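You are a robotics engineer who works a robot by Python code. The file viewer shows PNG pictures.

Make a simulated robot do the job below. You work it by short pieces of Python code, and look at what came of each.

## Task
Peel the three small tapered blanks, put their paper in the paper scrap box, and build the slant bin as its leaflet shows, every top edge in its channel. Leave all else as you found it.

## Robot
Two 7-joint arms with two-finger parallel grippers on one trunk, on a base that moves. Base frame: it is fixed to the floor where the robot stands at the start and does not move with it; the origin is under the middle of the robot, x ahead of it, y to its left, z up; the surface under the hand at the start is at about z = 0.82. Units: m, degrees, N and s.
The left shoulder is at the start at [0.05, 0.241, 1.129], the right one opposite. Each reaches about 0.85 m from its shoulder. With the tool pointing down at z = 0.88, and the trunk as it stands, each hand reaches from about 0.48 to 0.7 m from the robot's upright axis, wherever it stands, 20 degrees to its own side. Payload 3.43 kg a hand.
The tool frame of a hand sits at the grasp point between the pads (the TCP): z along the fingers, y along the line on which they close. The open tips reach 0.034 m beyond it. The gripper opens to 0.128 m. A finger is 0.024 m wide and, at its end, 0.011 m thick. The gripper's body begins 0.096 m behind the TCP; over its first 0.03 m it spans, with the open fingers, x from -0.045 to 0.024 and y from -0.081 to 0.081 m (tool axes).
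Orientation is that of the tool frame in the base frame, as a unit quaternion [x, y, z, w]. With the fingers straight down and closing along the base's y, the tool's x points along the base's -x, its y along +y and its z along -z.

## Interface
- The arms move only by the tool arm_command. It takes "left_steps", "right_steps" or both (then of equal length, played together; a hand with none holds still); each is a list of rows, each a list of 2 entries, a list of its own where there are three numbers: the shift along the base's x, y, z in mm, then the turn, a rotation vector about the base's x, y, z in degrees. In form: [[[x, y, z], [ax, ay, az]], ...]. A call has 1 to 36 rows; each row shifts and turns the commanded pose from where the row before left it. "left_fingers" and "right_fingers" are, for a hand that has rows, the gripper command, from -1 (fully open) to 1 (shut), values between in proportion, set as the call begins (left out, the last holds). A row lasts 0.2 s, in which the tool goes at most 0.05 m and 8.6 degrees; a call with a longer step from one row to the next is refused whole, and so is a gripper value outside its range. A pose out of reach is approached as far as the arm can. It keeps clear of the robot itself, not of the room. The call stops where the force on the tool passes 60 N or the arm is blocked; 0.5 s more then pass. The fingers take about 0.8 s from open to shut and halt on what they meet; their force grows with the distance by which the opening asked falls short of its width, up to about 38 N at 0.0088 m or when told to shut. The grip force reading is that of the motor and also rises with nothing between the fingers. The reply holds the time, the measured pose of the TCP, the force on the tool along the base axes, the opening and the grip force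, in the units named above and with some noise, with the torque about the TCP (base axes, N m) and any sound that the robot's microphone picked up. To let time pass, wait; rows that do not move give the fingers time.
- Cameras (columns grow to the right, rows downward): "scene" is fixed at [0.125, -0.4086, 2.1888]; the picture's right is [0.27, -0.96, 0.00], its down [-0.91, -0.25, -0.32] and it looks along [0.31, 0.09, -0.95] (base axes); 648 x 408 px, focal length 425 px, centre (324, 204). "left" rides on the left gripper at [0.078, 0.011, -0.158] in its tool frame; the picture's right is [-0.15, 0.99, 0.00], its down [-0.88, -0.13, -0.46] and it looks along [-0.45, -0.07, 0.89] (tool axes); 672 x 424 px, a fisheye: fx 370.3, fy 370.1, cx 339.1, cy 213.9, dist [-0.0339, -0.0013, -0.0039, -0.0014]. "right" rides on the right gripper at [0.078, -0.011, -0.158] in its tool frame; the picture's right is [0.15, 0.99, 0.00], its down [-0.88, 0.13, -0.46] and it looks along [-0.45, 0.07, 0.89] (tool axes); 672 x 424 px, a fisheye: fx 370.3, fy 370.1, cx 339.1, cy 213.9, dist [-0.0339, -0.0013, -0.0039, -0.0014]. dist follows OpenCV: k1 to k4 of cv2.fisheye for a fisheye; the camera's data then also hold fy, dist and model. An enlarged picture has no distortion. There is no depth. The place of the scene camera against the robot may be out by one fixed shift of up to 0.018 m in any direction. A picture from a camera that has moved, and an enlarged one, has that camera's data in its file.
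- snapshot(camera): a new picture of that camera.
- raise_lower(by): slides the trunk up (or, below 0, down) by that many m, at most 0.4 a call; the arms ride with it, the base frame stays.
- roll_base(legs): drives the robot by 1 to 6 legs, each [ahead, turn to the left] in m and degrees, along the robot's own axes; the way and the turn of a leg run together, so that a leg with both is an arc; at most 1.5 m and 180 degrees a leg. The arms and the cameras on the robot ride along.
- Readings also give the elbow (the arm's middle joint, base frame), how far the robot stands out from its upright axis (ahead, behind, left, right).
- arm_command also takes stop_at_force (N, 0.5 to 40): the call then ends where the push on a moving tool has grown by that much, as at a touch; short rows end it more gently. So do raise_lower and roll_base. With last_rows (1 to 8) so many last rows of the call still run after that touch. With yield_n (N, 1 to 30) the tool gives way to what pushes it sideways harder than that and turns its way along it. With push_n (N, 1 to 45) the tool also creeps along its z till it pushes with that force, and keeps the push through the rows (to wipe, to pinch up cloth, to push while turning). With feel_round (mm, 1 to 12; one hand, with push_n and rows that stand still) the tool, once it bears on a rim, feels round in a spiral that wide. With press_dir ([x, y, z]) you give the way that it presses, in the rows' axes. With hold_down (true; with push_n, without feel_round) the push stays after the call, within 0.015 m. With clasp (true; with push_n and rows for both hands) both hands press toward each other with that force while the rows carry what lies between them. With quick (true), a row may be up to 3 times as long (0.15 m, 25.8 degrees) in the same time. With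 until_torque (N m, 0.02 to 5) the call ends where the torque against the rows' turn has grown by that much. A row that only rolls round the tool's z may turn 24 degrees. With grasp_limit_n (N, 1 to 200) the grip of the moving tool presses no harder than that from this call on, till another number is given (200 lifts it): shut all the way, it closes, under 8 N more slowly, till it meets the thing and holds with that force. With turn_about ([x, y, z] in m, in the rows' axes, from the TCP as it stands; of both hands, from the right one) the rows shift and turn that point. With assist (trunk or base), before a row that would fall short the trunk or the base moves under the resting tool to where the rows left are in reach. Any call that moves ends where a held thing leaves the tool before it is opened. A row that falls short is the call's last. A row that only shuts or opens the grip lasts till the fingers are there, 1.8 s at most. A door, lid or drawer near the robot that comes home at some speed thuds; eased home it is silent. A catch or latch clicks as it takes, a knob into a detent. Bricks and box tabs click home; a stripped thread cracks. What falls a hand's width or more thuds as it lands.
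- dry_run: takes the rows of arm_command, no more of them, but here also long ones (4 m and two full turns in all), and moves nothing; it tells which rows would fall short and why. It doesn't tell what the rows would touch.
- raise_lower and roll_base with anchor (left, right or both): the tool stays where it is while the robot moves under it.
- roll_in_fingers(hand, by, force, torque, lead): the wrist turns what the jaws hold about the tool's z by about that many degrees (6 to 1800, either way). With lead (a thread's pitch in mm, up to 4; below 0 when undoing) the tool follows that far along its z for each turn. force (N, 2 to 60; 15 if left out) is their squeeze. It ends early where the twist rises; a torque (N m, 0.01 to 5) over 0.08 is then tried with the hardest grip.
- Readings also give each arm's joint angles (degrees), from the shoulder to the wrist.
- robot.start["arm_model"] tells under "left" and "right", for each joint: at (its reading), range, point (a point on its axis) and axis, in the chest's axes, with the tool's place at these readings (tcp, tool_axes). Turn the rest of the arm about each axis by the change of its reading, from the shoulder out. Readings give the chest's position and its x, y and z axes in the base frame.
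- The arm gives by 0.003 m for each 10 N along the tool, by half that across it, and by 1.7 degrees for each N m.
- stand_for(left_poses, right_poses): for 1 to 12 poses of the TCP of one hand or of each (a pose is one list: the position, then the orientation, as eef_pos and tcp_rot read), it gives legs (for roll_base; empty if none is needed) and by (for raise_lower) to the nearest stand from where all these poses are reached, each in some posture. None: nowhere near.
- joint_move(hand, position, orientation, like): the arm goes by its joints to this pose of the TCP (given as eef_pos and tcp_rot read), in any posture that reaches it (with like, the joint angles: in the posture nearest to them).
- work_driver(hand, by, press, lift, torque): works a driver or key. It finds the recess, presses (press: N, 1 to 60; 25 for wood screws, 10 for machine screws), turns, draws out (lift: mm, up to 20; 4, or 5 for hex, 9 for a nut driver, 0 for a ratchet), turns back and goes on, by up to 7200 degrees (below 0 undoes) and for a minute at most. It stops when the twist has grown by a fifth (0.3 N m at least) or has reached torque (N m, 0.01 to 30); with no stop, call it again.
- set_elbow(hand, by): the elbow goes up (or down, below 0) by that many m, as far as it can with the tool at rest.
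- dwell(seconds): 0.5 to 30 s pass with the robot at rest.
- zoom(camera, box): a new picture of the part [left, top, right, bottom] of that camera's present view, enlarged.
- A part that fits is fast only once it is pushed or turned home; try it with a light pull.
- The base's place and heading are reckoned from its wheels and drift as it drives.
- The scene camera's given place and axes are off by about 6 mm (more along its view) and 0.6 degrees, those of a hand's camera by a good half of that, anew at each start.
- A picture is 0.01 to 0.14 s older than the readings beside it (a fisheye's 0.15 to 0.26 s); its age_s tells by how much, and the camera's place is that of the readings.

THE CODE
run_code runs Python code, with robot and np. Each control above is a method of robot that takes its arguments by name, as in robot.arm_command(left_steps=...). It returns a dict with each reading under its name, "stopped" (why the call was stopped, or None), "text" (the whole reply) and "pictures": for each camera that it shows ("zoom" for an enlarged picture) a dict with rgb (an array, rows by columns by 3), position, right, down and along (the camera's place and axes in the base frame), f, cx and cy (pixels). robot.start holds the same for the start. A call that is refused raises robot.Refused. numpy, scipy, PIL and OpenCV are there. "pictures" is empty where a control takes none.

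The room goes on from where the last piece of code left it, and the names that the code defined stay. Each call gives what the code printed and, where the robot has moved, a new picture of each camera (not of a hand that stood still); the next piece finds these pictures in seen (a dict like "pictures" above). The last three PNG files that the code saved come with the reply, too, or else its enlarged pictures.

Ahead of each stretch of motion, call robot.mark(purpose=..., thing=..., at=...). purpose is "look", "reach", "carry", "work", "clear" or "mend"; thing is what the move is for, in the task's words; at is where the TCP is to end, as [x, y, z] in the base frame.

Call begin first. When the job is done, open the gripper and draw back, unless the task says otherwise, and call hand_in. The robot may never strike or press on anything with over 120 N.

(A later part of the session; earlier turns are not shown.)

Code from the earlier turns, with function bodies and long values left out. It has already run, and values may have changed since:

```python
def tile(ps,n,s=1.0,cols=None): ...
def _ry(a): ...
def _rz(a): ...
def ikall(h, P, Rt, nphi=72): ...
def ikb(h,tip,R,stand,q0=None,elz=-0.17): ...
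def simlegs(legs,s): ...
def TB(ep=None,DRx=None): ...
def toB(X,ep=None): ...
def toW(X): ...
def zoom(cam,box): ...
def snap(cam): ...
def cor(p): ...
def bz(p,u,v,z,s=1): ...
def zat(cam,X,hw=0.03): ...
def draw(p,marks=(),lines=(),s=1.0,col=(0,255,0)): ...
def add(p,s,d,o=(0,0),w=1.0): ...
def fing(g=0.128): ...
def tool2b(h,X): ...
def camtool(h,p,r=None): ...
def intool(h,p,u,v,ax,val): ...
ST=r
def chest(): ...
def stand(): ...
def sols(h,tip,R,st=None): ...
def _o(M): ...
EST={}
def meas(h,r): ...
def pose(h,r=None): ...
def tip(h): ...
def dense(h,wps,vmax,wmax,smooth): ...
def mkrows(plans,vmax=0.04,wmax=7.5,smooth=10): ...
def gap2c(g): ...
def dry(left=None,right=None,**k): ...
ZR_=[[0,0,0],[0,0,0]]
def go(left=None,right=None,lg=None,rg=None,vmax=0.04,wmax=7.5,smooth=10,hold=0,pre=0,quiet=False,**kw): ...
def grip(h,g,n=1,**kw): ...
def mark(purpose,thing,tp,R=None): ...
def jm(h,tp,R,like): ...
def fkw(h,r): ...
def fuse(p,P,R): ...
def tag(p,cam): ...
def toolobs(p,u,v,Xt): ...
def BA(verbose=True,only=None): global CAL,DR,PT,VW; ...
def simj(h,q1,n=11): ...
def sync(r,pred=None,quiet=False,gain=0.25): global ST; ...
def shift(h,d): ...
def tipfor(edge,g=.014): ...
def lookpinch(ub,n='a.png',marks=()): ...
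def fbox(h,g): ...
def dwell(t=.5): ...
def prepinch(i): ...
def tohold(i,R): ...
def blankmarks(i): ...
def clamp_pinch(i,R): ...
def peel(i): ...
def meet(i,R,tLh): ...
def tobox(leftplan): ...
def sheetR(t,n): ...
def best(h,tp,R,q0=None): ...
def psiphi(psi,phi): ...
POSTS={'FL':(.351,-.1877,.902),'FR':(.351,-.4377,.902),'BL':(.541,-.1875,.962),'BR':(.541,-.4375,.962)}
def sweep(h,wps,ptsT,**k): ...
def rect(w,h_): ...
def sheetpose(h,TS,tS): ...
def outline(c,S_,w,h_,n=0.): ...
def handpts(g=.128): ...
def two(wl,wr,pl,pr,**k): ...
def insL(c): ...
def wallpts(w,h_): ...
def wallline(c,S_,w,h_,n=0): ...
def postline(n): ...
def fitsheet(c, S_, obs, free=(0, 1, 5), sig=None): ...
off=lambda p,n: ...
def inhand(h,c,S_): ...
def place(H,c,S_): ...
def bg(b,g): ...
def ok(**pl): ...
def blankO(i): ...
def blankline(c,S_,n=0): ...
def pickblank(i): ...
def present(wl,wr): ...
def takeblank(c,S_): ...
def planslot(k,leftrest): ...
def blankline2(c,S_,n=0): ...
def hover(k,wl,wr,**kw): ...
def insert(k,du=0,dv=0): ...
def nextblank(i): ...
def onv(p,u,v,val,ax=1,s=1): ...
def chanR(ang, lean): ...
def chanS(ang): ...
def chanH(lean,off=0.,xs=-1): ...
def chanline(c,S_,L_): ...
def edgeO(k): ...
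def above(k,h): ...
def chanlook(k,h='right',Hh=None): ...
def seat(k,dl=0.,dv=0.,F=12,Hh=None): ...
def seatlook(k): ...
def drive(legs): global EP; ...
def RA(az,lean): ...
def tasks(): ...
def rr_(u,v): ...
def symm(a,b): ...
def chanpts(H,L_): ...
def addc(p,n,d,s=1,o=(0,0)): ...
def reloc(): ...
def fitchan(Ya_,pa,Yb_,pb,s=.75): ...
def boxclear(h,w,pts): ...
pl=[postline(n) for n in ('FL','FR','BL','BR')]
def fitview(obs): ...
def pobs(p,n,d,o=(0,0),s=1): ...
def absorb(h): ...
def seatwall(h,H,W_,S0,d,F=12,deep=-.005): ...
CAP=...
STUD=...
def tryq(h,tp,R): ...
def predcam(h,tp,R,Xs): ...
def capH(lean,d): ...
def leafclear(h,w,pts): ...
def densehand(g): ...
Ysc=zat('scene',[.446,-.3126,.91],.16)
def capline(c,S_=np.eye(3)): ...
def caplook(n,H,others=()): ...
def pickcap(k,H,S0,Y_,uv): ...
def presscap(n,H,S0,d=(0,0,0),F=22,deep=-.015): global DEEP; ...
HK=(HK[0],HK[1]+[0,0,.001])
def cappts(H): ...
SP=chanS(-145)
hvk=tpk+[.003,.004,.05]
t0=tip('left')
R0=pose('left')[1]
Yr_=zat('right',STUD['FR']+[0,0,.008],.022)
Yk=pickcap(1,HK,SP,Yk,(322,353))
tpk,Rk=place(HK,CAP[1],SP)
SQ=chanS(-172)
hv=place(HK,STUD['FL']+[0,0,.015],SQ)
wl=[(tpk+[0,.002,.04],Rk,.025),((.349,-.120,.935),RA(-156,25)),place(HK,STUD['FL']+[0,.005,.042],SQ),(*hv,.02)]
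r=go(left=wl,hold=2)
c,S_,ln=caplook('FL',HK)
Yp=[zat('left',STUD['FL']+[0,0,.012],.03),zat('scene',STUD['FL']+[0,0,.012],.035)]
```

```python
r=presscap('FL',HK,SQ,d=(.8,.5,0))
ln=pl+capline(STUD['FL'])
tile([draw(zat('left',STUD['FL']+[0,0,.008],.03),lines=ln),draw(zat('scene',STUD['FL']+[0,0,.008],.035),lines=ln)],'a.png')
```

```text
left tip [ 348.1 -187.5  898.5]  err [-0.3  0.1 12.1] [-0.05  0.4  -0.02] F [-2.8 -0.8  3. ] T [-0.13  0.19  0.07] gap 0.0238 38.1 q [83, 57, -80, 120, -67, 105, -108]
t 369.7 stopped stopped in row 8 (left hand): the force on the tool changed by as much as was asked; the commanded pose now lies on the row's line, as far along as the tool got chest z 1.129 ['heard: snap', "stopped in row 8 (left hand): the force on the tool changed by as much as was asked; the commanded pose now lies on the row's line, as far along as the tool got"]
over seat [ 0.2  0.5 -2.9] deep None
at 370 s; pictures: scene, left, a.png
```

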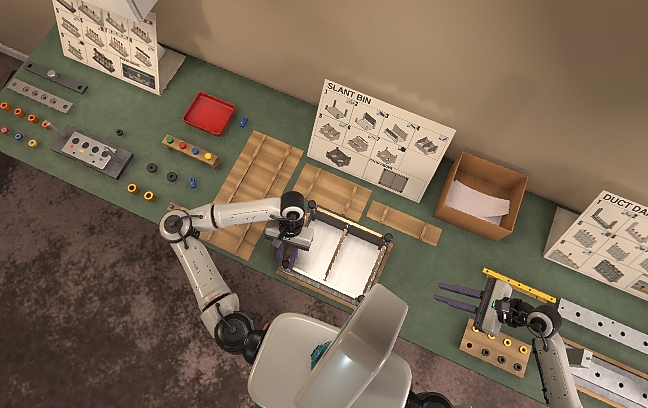

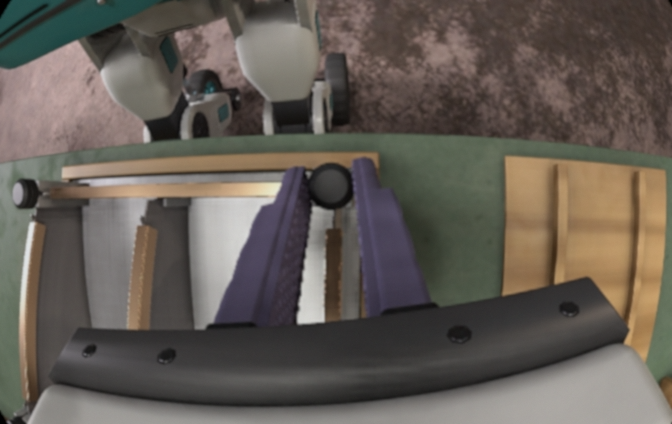

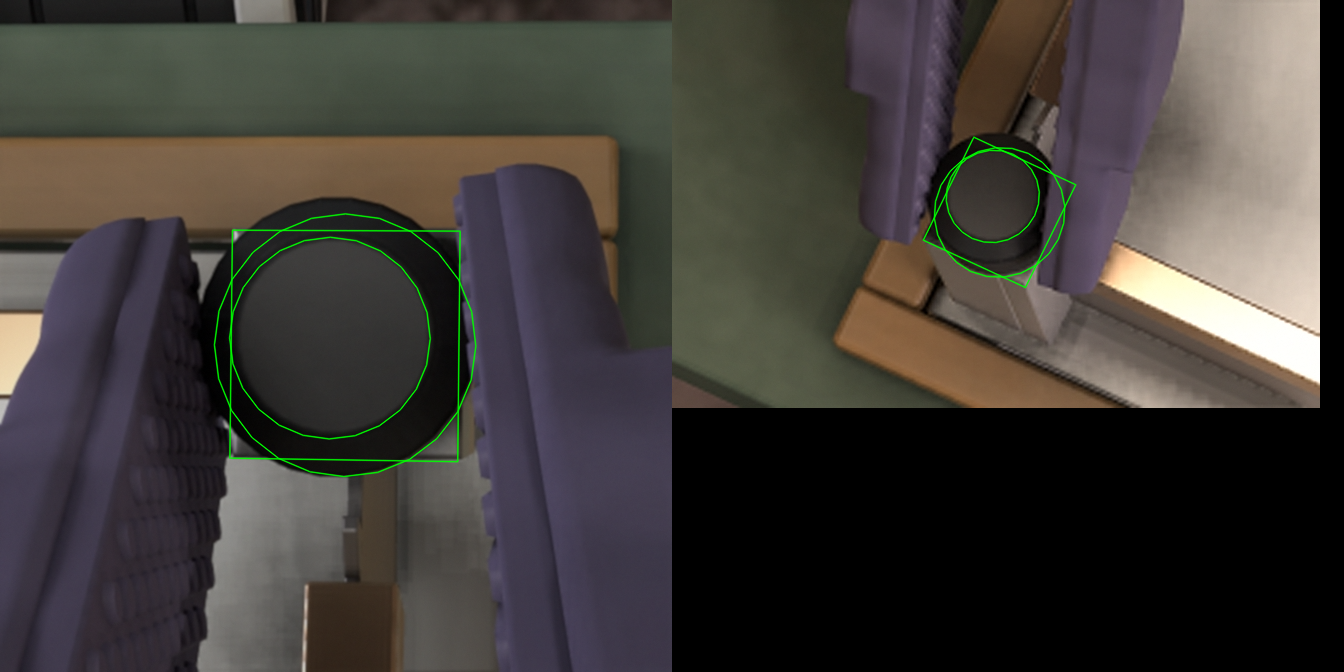

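```python
t0=tip('left');R0=pose('left')[1];tLe=np.array([.43,-.01,1.03]);RLe=RA(-95,50)
wl=[(t0+[.008,.002,.045],R0,.02),((.385,-.11,1.0),RA(-140,32)),(tLe,RLe)]
assert ok(left=wl);sweep('left',wl,densehand(.04))
mark('clear','slant bin',tLe,RLe)
grip('left',.040)
r=go(left=wl,hold=2)
cl=sum([capline(STUD[n]) for n in STUD],[])
Yp=[zat('left',STUD[n]+[0,0,.005],.022) for n in ('BL','FL','BR','FR')]
tile([draw(y,lines=[postline(n)[:1]*2 for n in STUD]) for y in Yp],'a.png',cols=2)
Ysc=zat('scene',[.446,-.3126,.91],.18);Ybx=zat('scene',[.81,-.66,.88],.16)
tile([Ysc,Ybx],'b.png',1.6,cols=1)
```

```text
16 every row is in reach
{'leaflet': 344, 'zmin': 899, 'FL': 16, 'FR': 199, 'BL': 86, 'BR': 186, 'other': 347}
left tip [ 348.1 -187.5  898.5]  err [1.2 0.2 0.9] [ 0.17 -0.24 -0.02] F [-0.8 -0.7  2. ] T [ 0.03  0.02 -0.01] gap 0.0395 0.0 q [83, 57, -80, 120, -67, 105, -108]
t 370.2 stopped None chest z 1.1291 []
left tip [ 430.    -9.9 1030.2]  err [ 0.4 -0.2  1.1] [ 0.55  0.04 -0.26] F [-0.   0.3 -0.3] T [ 0.01  0.02 -0.02] gap 0.0395 0.0 q [90, 83, -76, 76, -42, 111, -90]
t 373.9 stopped None chest z 1.1331 []
Traceback (most recent call last):
  File "code167", line 9, in <module>
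    Yp=[zat('left',STUD[n]+[0,0,.005],.022) for n in ('BL','FL','BR','FR')]
        ~~~^^^^^^^^^^^^^^^^^^^^^^^^^^^^^^^^
  File "code18", line 26, in zat
    return zoom(cam,[max(0,u-h),max(0,v-h),min(Ww,u+h),min(Hh_,v+h)])
  File "code18", line 9, in zoom
    def zoom(cam,box): return tag(robot.zoom(camera=cam,box=[float(b) for b in box])['pictures']['zoom'],cam)
                                  ~~~~~~~~~~^^^^^^^^^^^^^^^^^^^^^^^^^^^^^^^^^^^^^^^^
Refused: -9.841103161699772 is not a number from 0 to 424
at 374 s; pictures: scene, left, 1069_zoom.png, 1070_zoom.png
```

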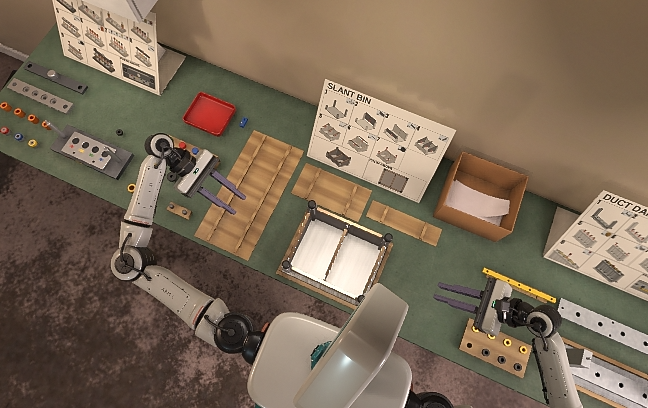

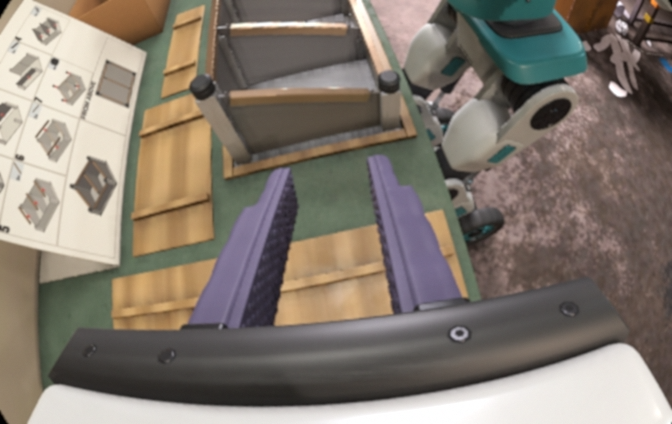

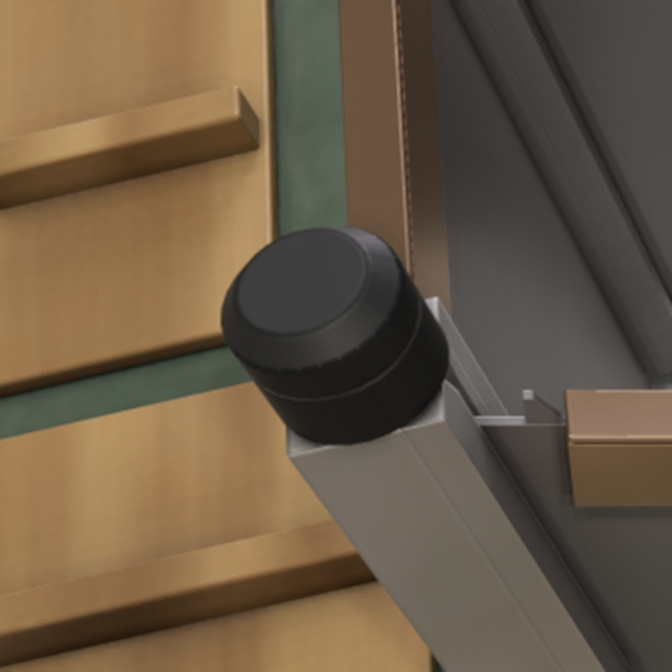

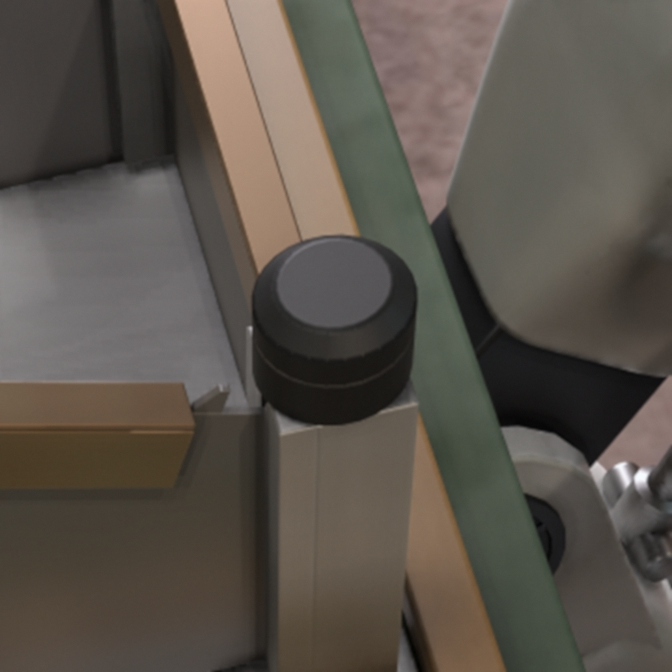

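```python
Ysc=zat('scene',[.446,-.3126,.91],.17);Ybx=zat('scene',[.81,-.66,.88],.15)
Yr2=zoom('right',[230,0,470,150])
tile([Ysc,Ybx],'a.png',1.5,cols=1)
tile([Yr2],'b.png',1.7)
s0_=robot.start['pictures']['scene']['rgb'];s1_=snap('scene')['rgb']
tile([s0_,s1_],'c.png',2.0,cols=1)
```

```text
at 374 s; pictures: a.png, b.png, c.png
```

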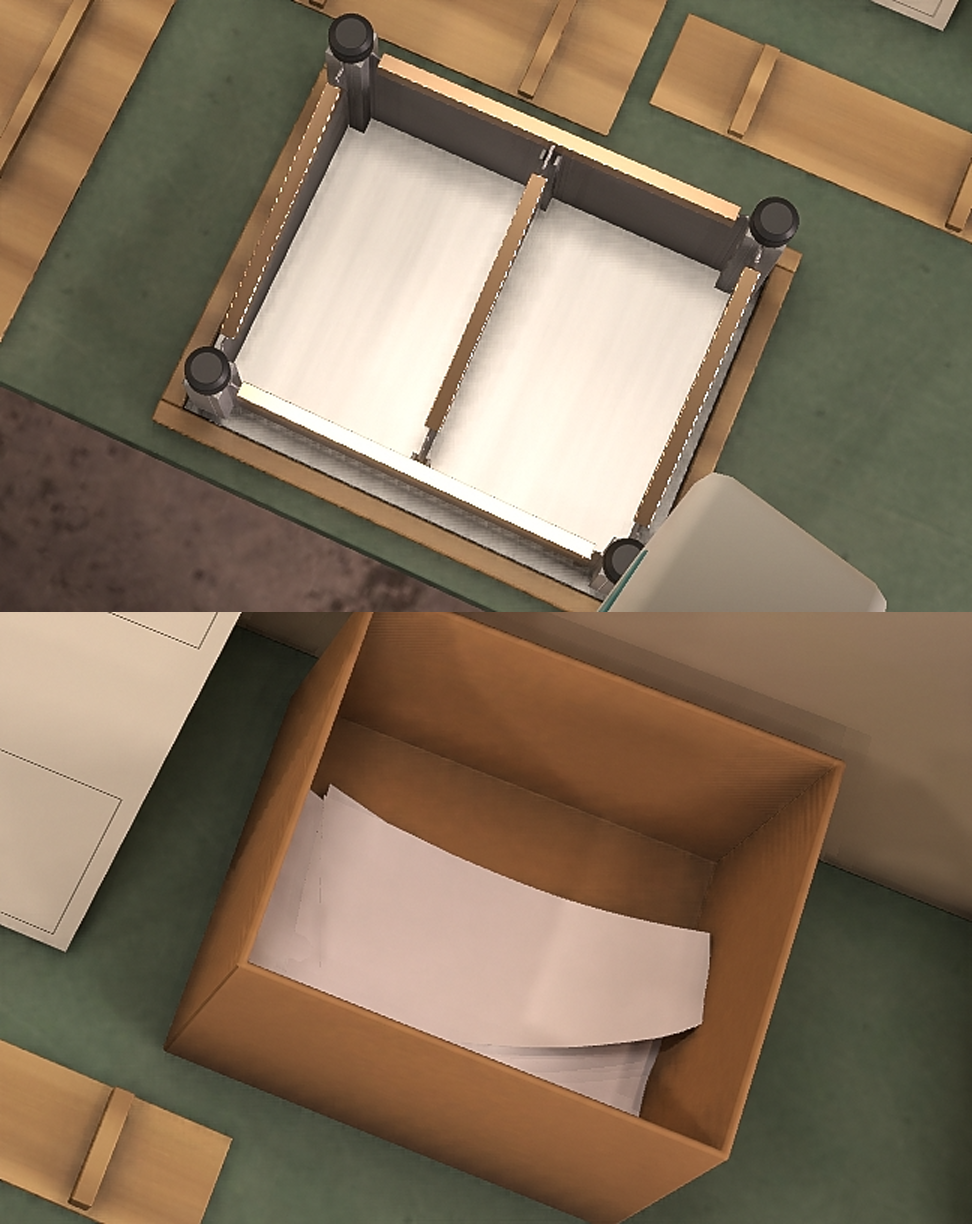

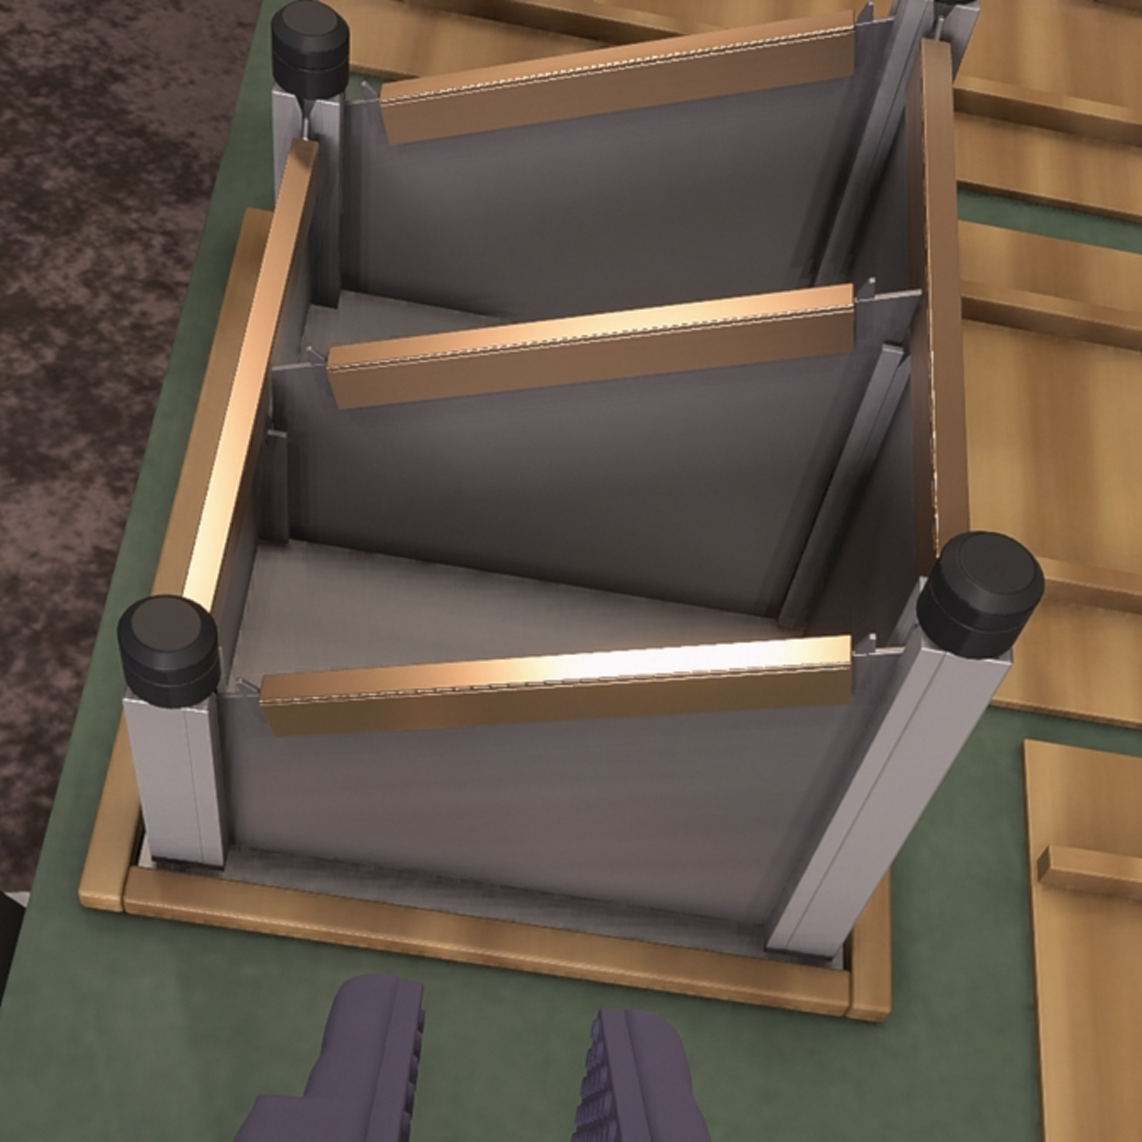

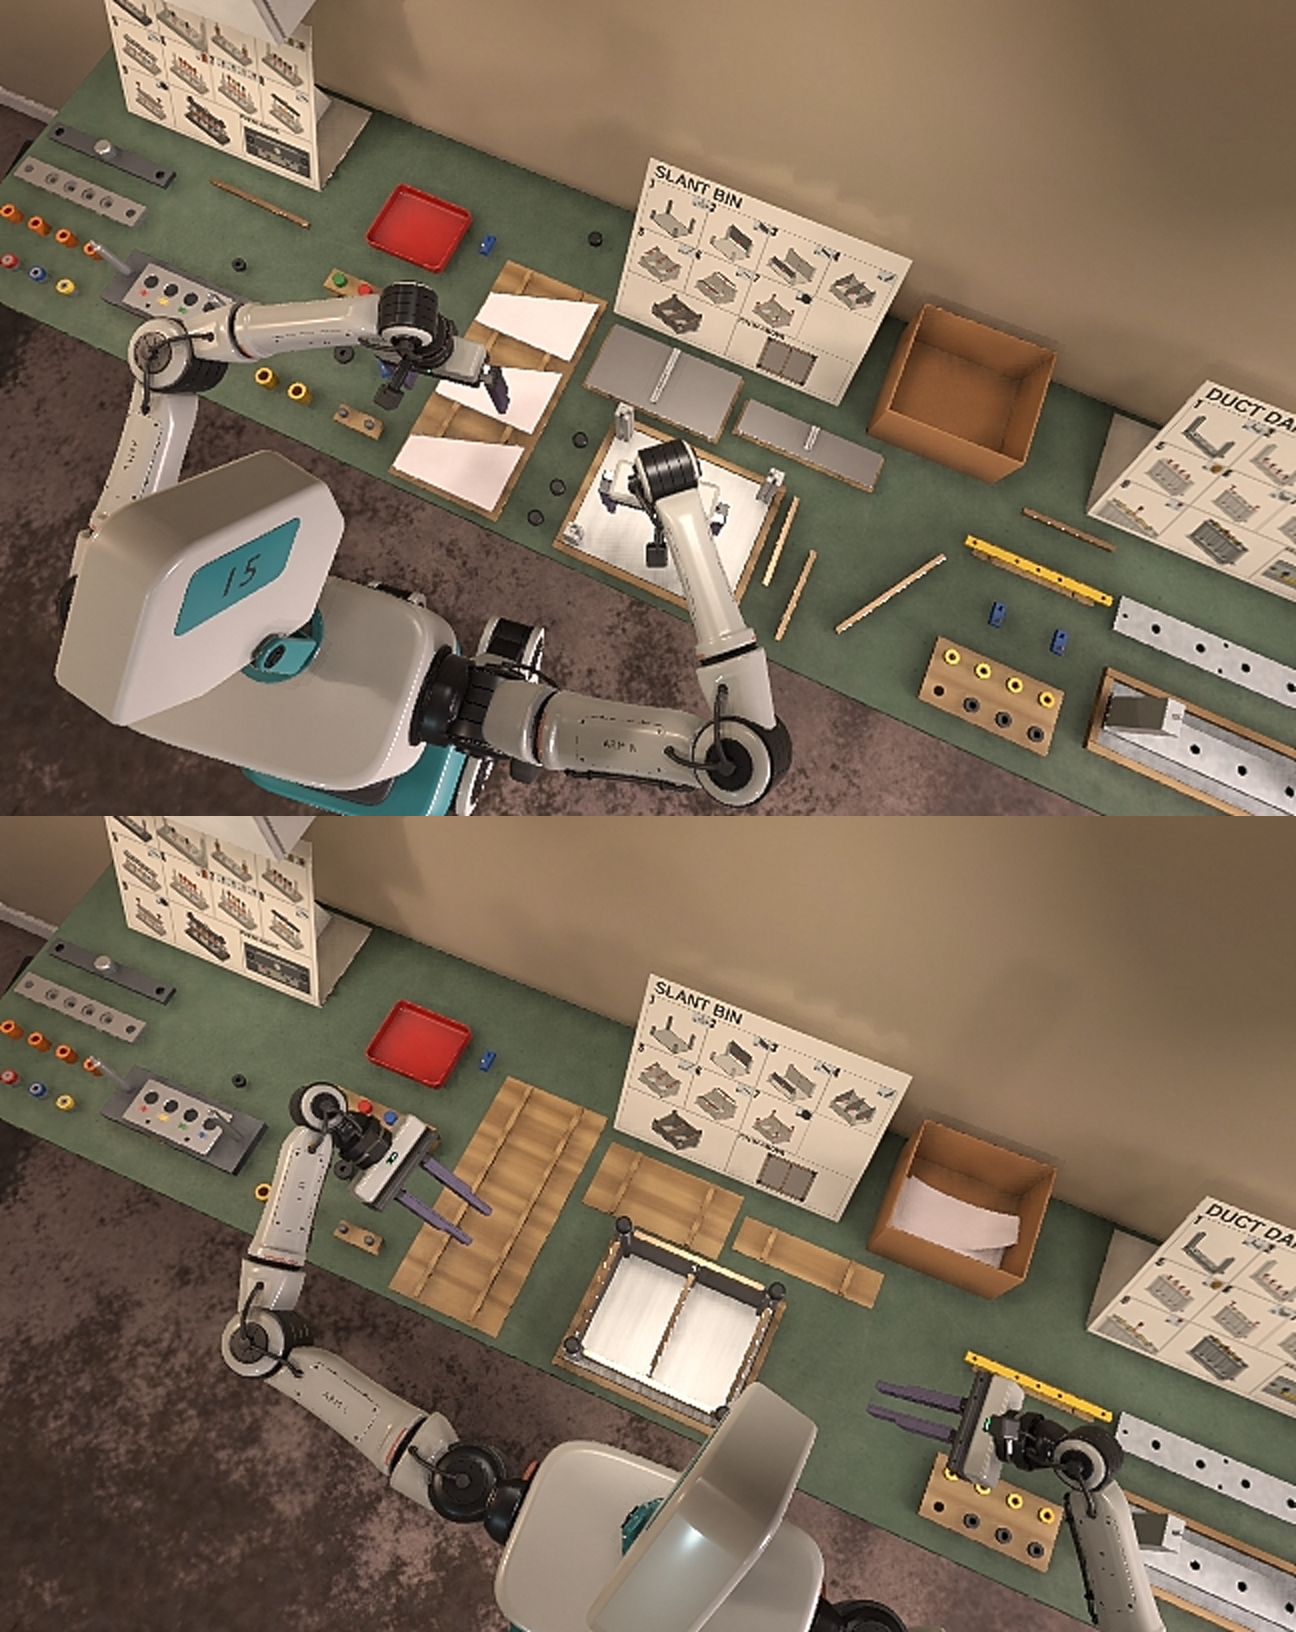

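```python
mark('clear','slant bin',tip('left'),pose('left')[1])
r=robot.arm_command(left_steps=[ZR_],right_steps=[ZR_],left_fingers=-1,right_fingers=-1);sync(r,{h:EST[h] for h in EST})
tile([zat('scene',[.50,-.40,.9],.35)],'a.png',1.6)
```

```text
left tip [ 430.    -9.9 1030.2]  err [ 0.4 -0.2  1.3] [ 0.27 -0.06 -0.07] F [-0.1  0.  -0. ] T [-0.01 -0.02  0.  ] gap 0.1279 0.1 q [90, 83, -76, 76, -42, 111, -90]
right tip [ 439.8 -611.  1025.3]  err [ 0.1  0.4 -0.8] [-0.05 -0.19 -0.05] F [-0.1 -0.1  0. ] T [ 0.03  0.02 -0.03] gap 0.1279 0.1 q [84, 89, -70, 122, -43, 72, -56]
t 375.5 stopped None chest z 1.1331 []
at 376 s; pictures: scene, right, left, a.png
```

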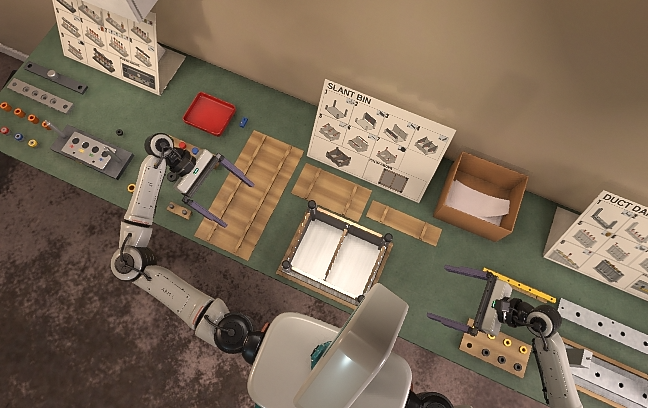

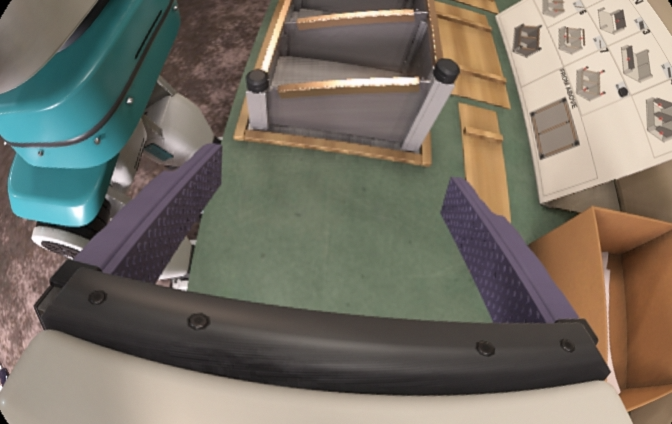

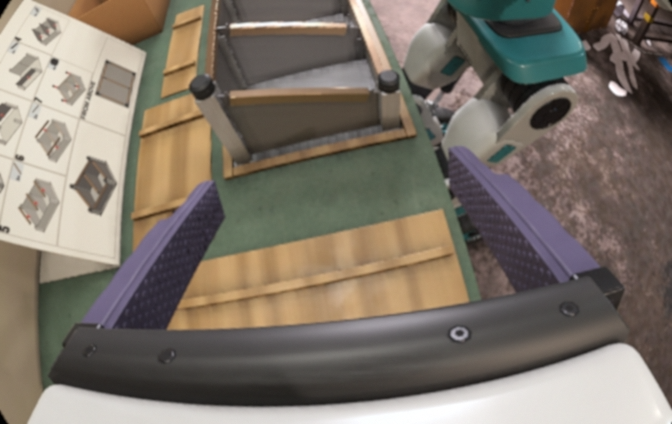

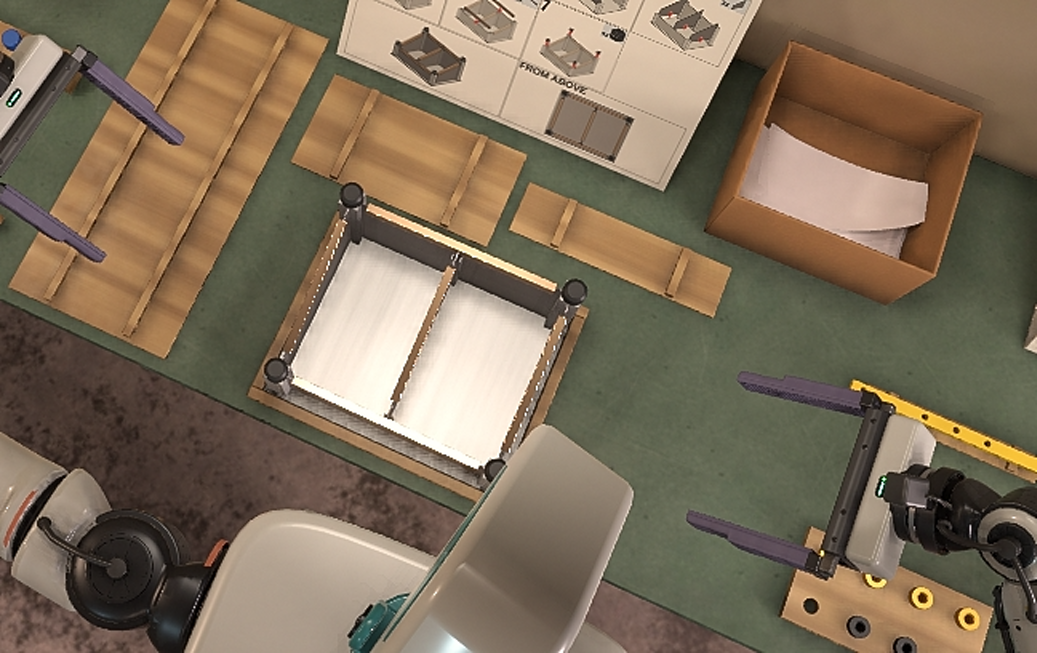

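Request:
hand_in()

```text
Handed in.
```

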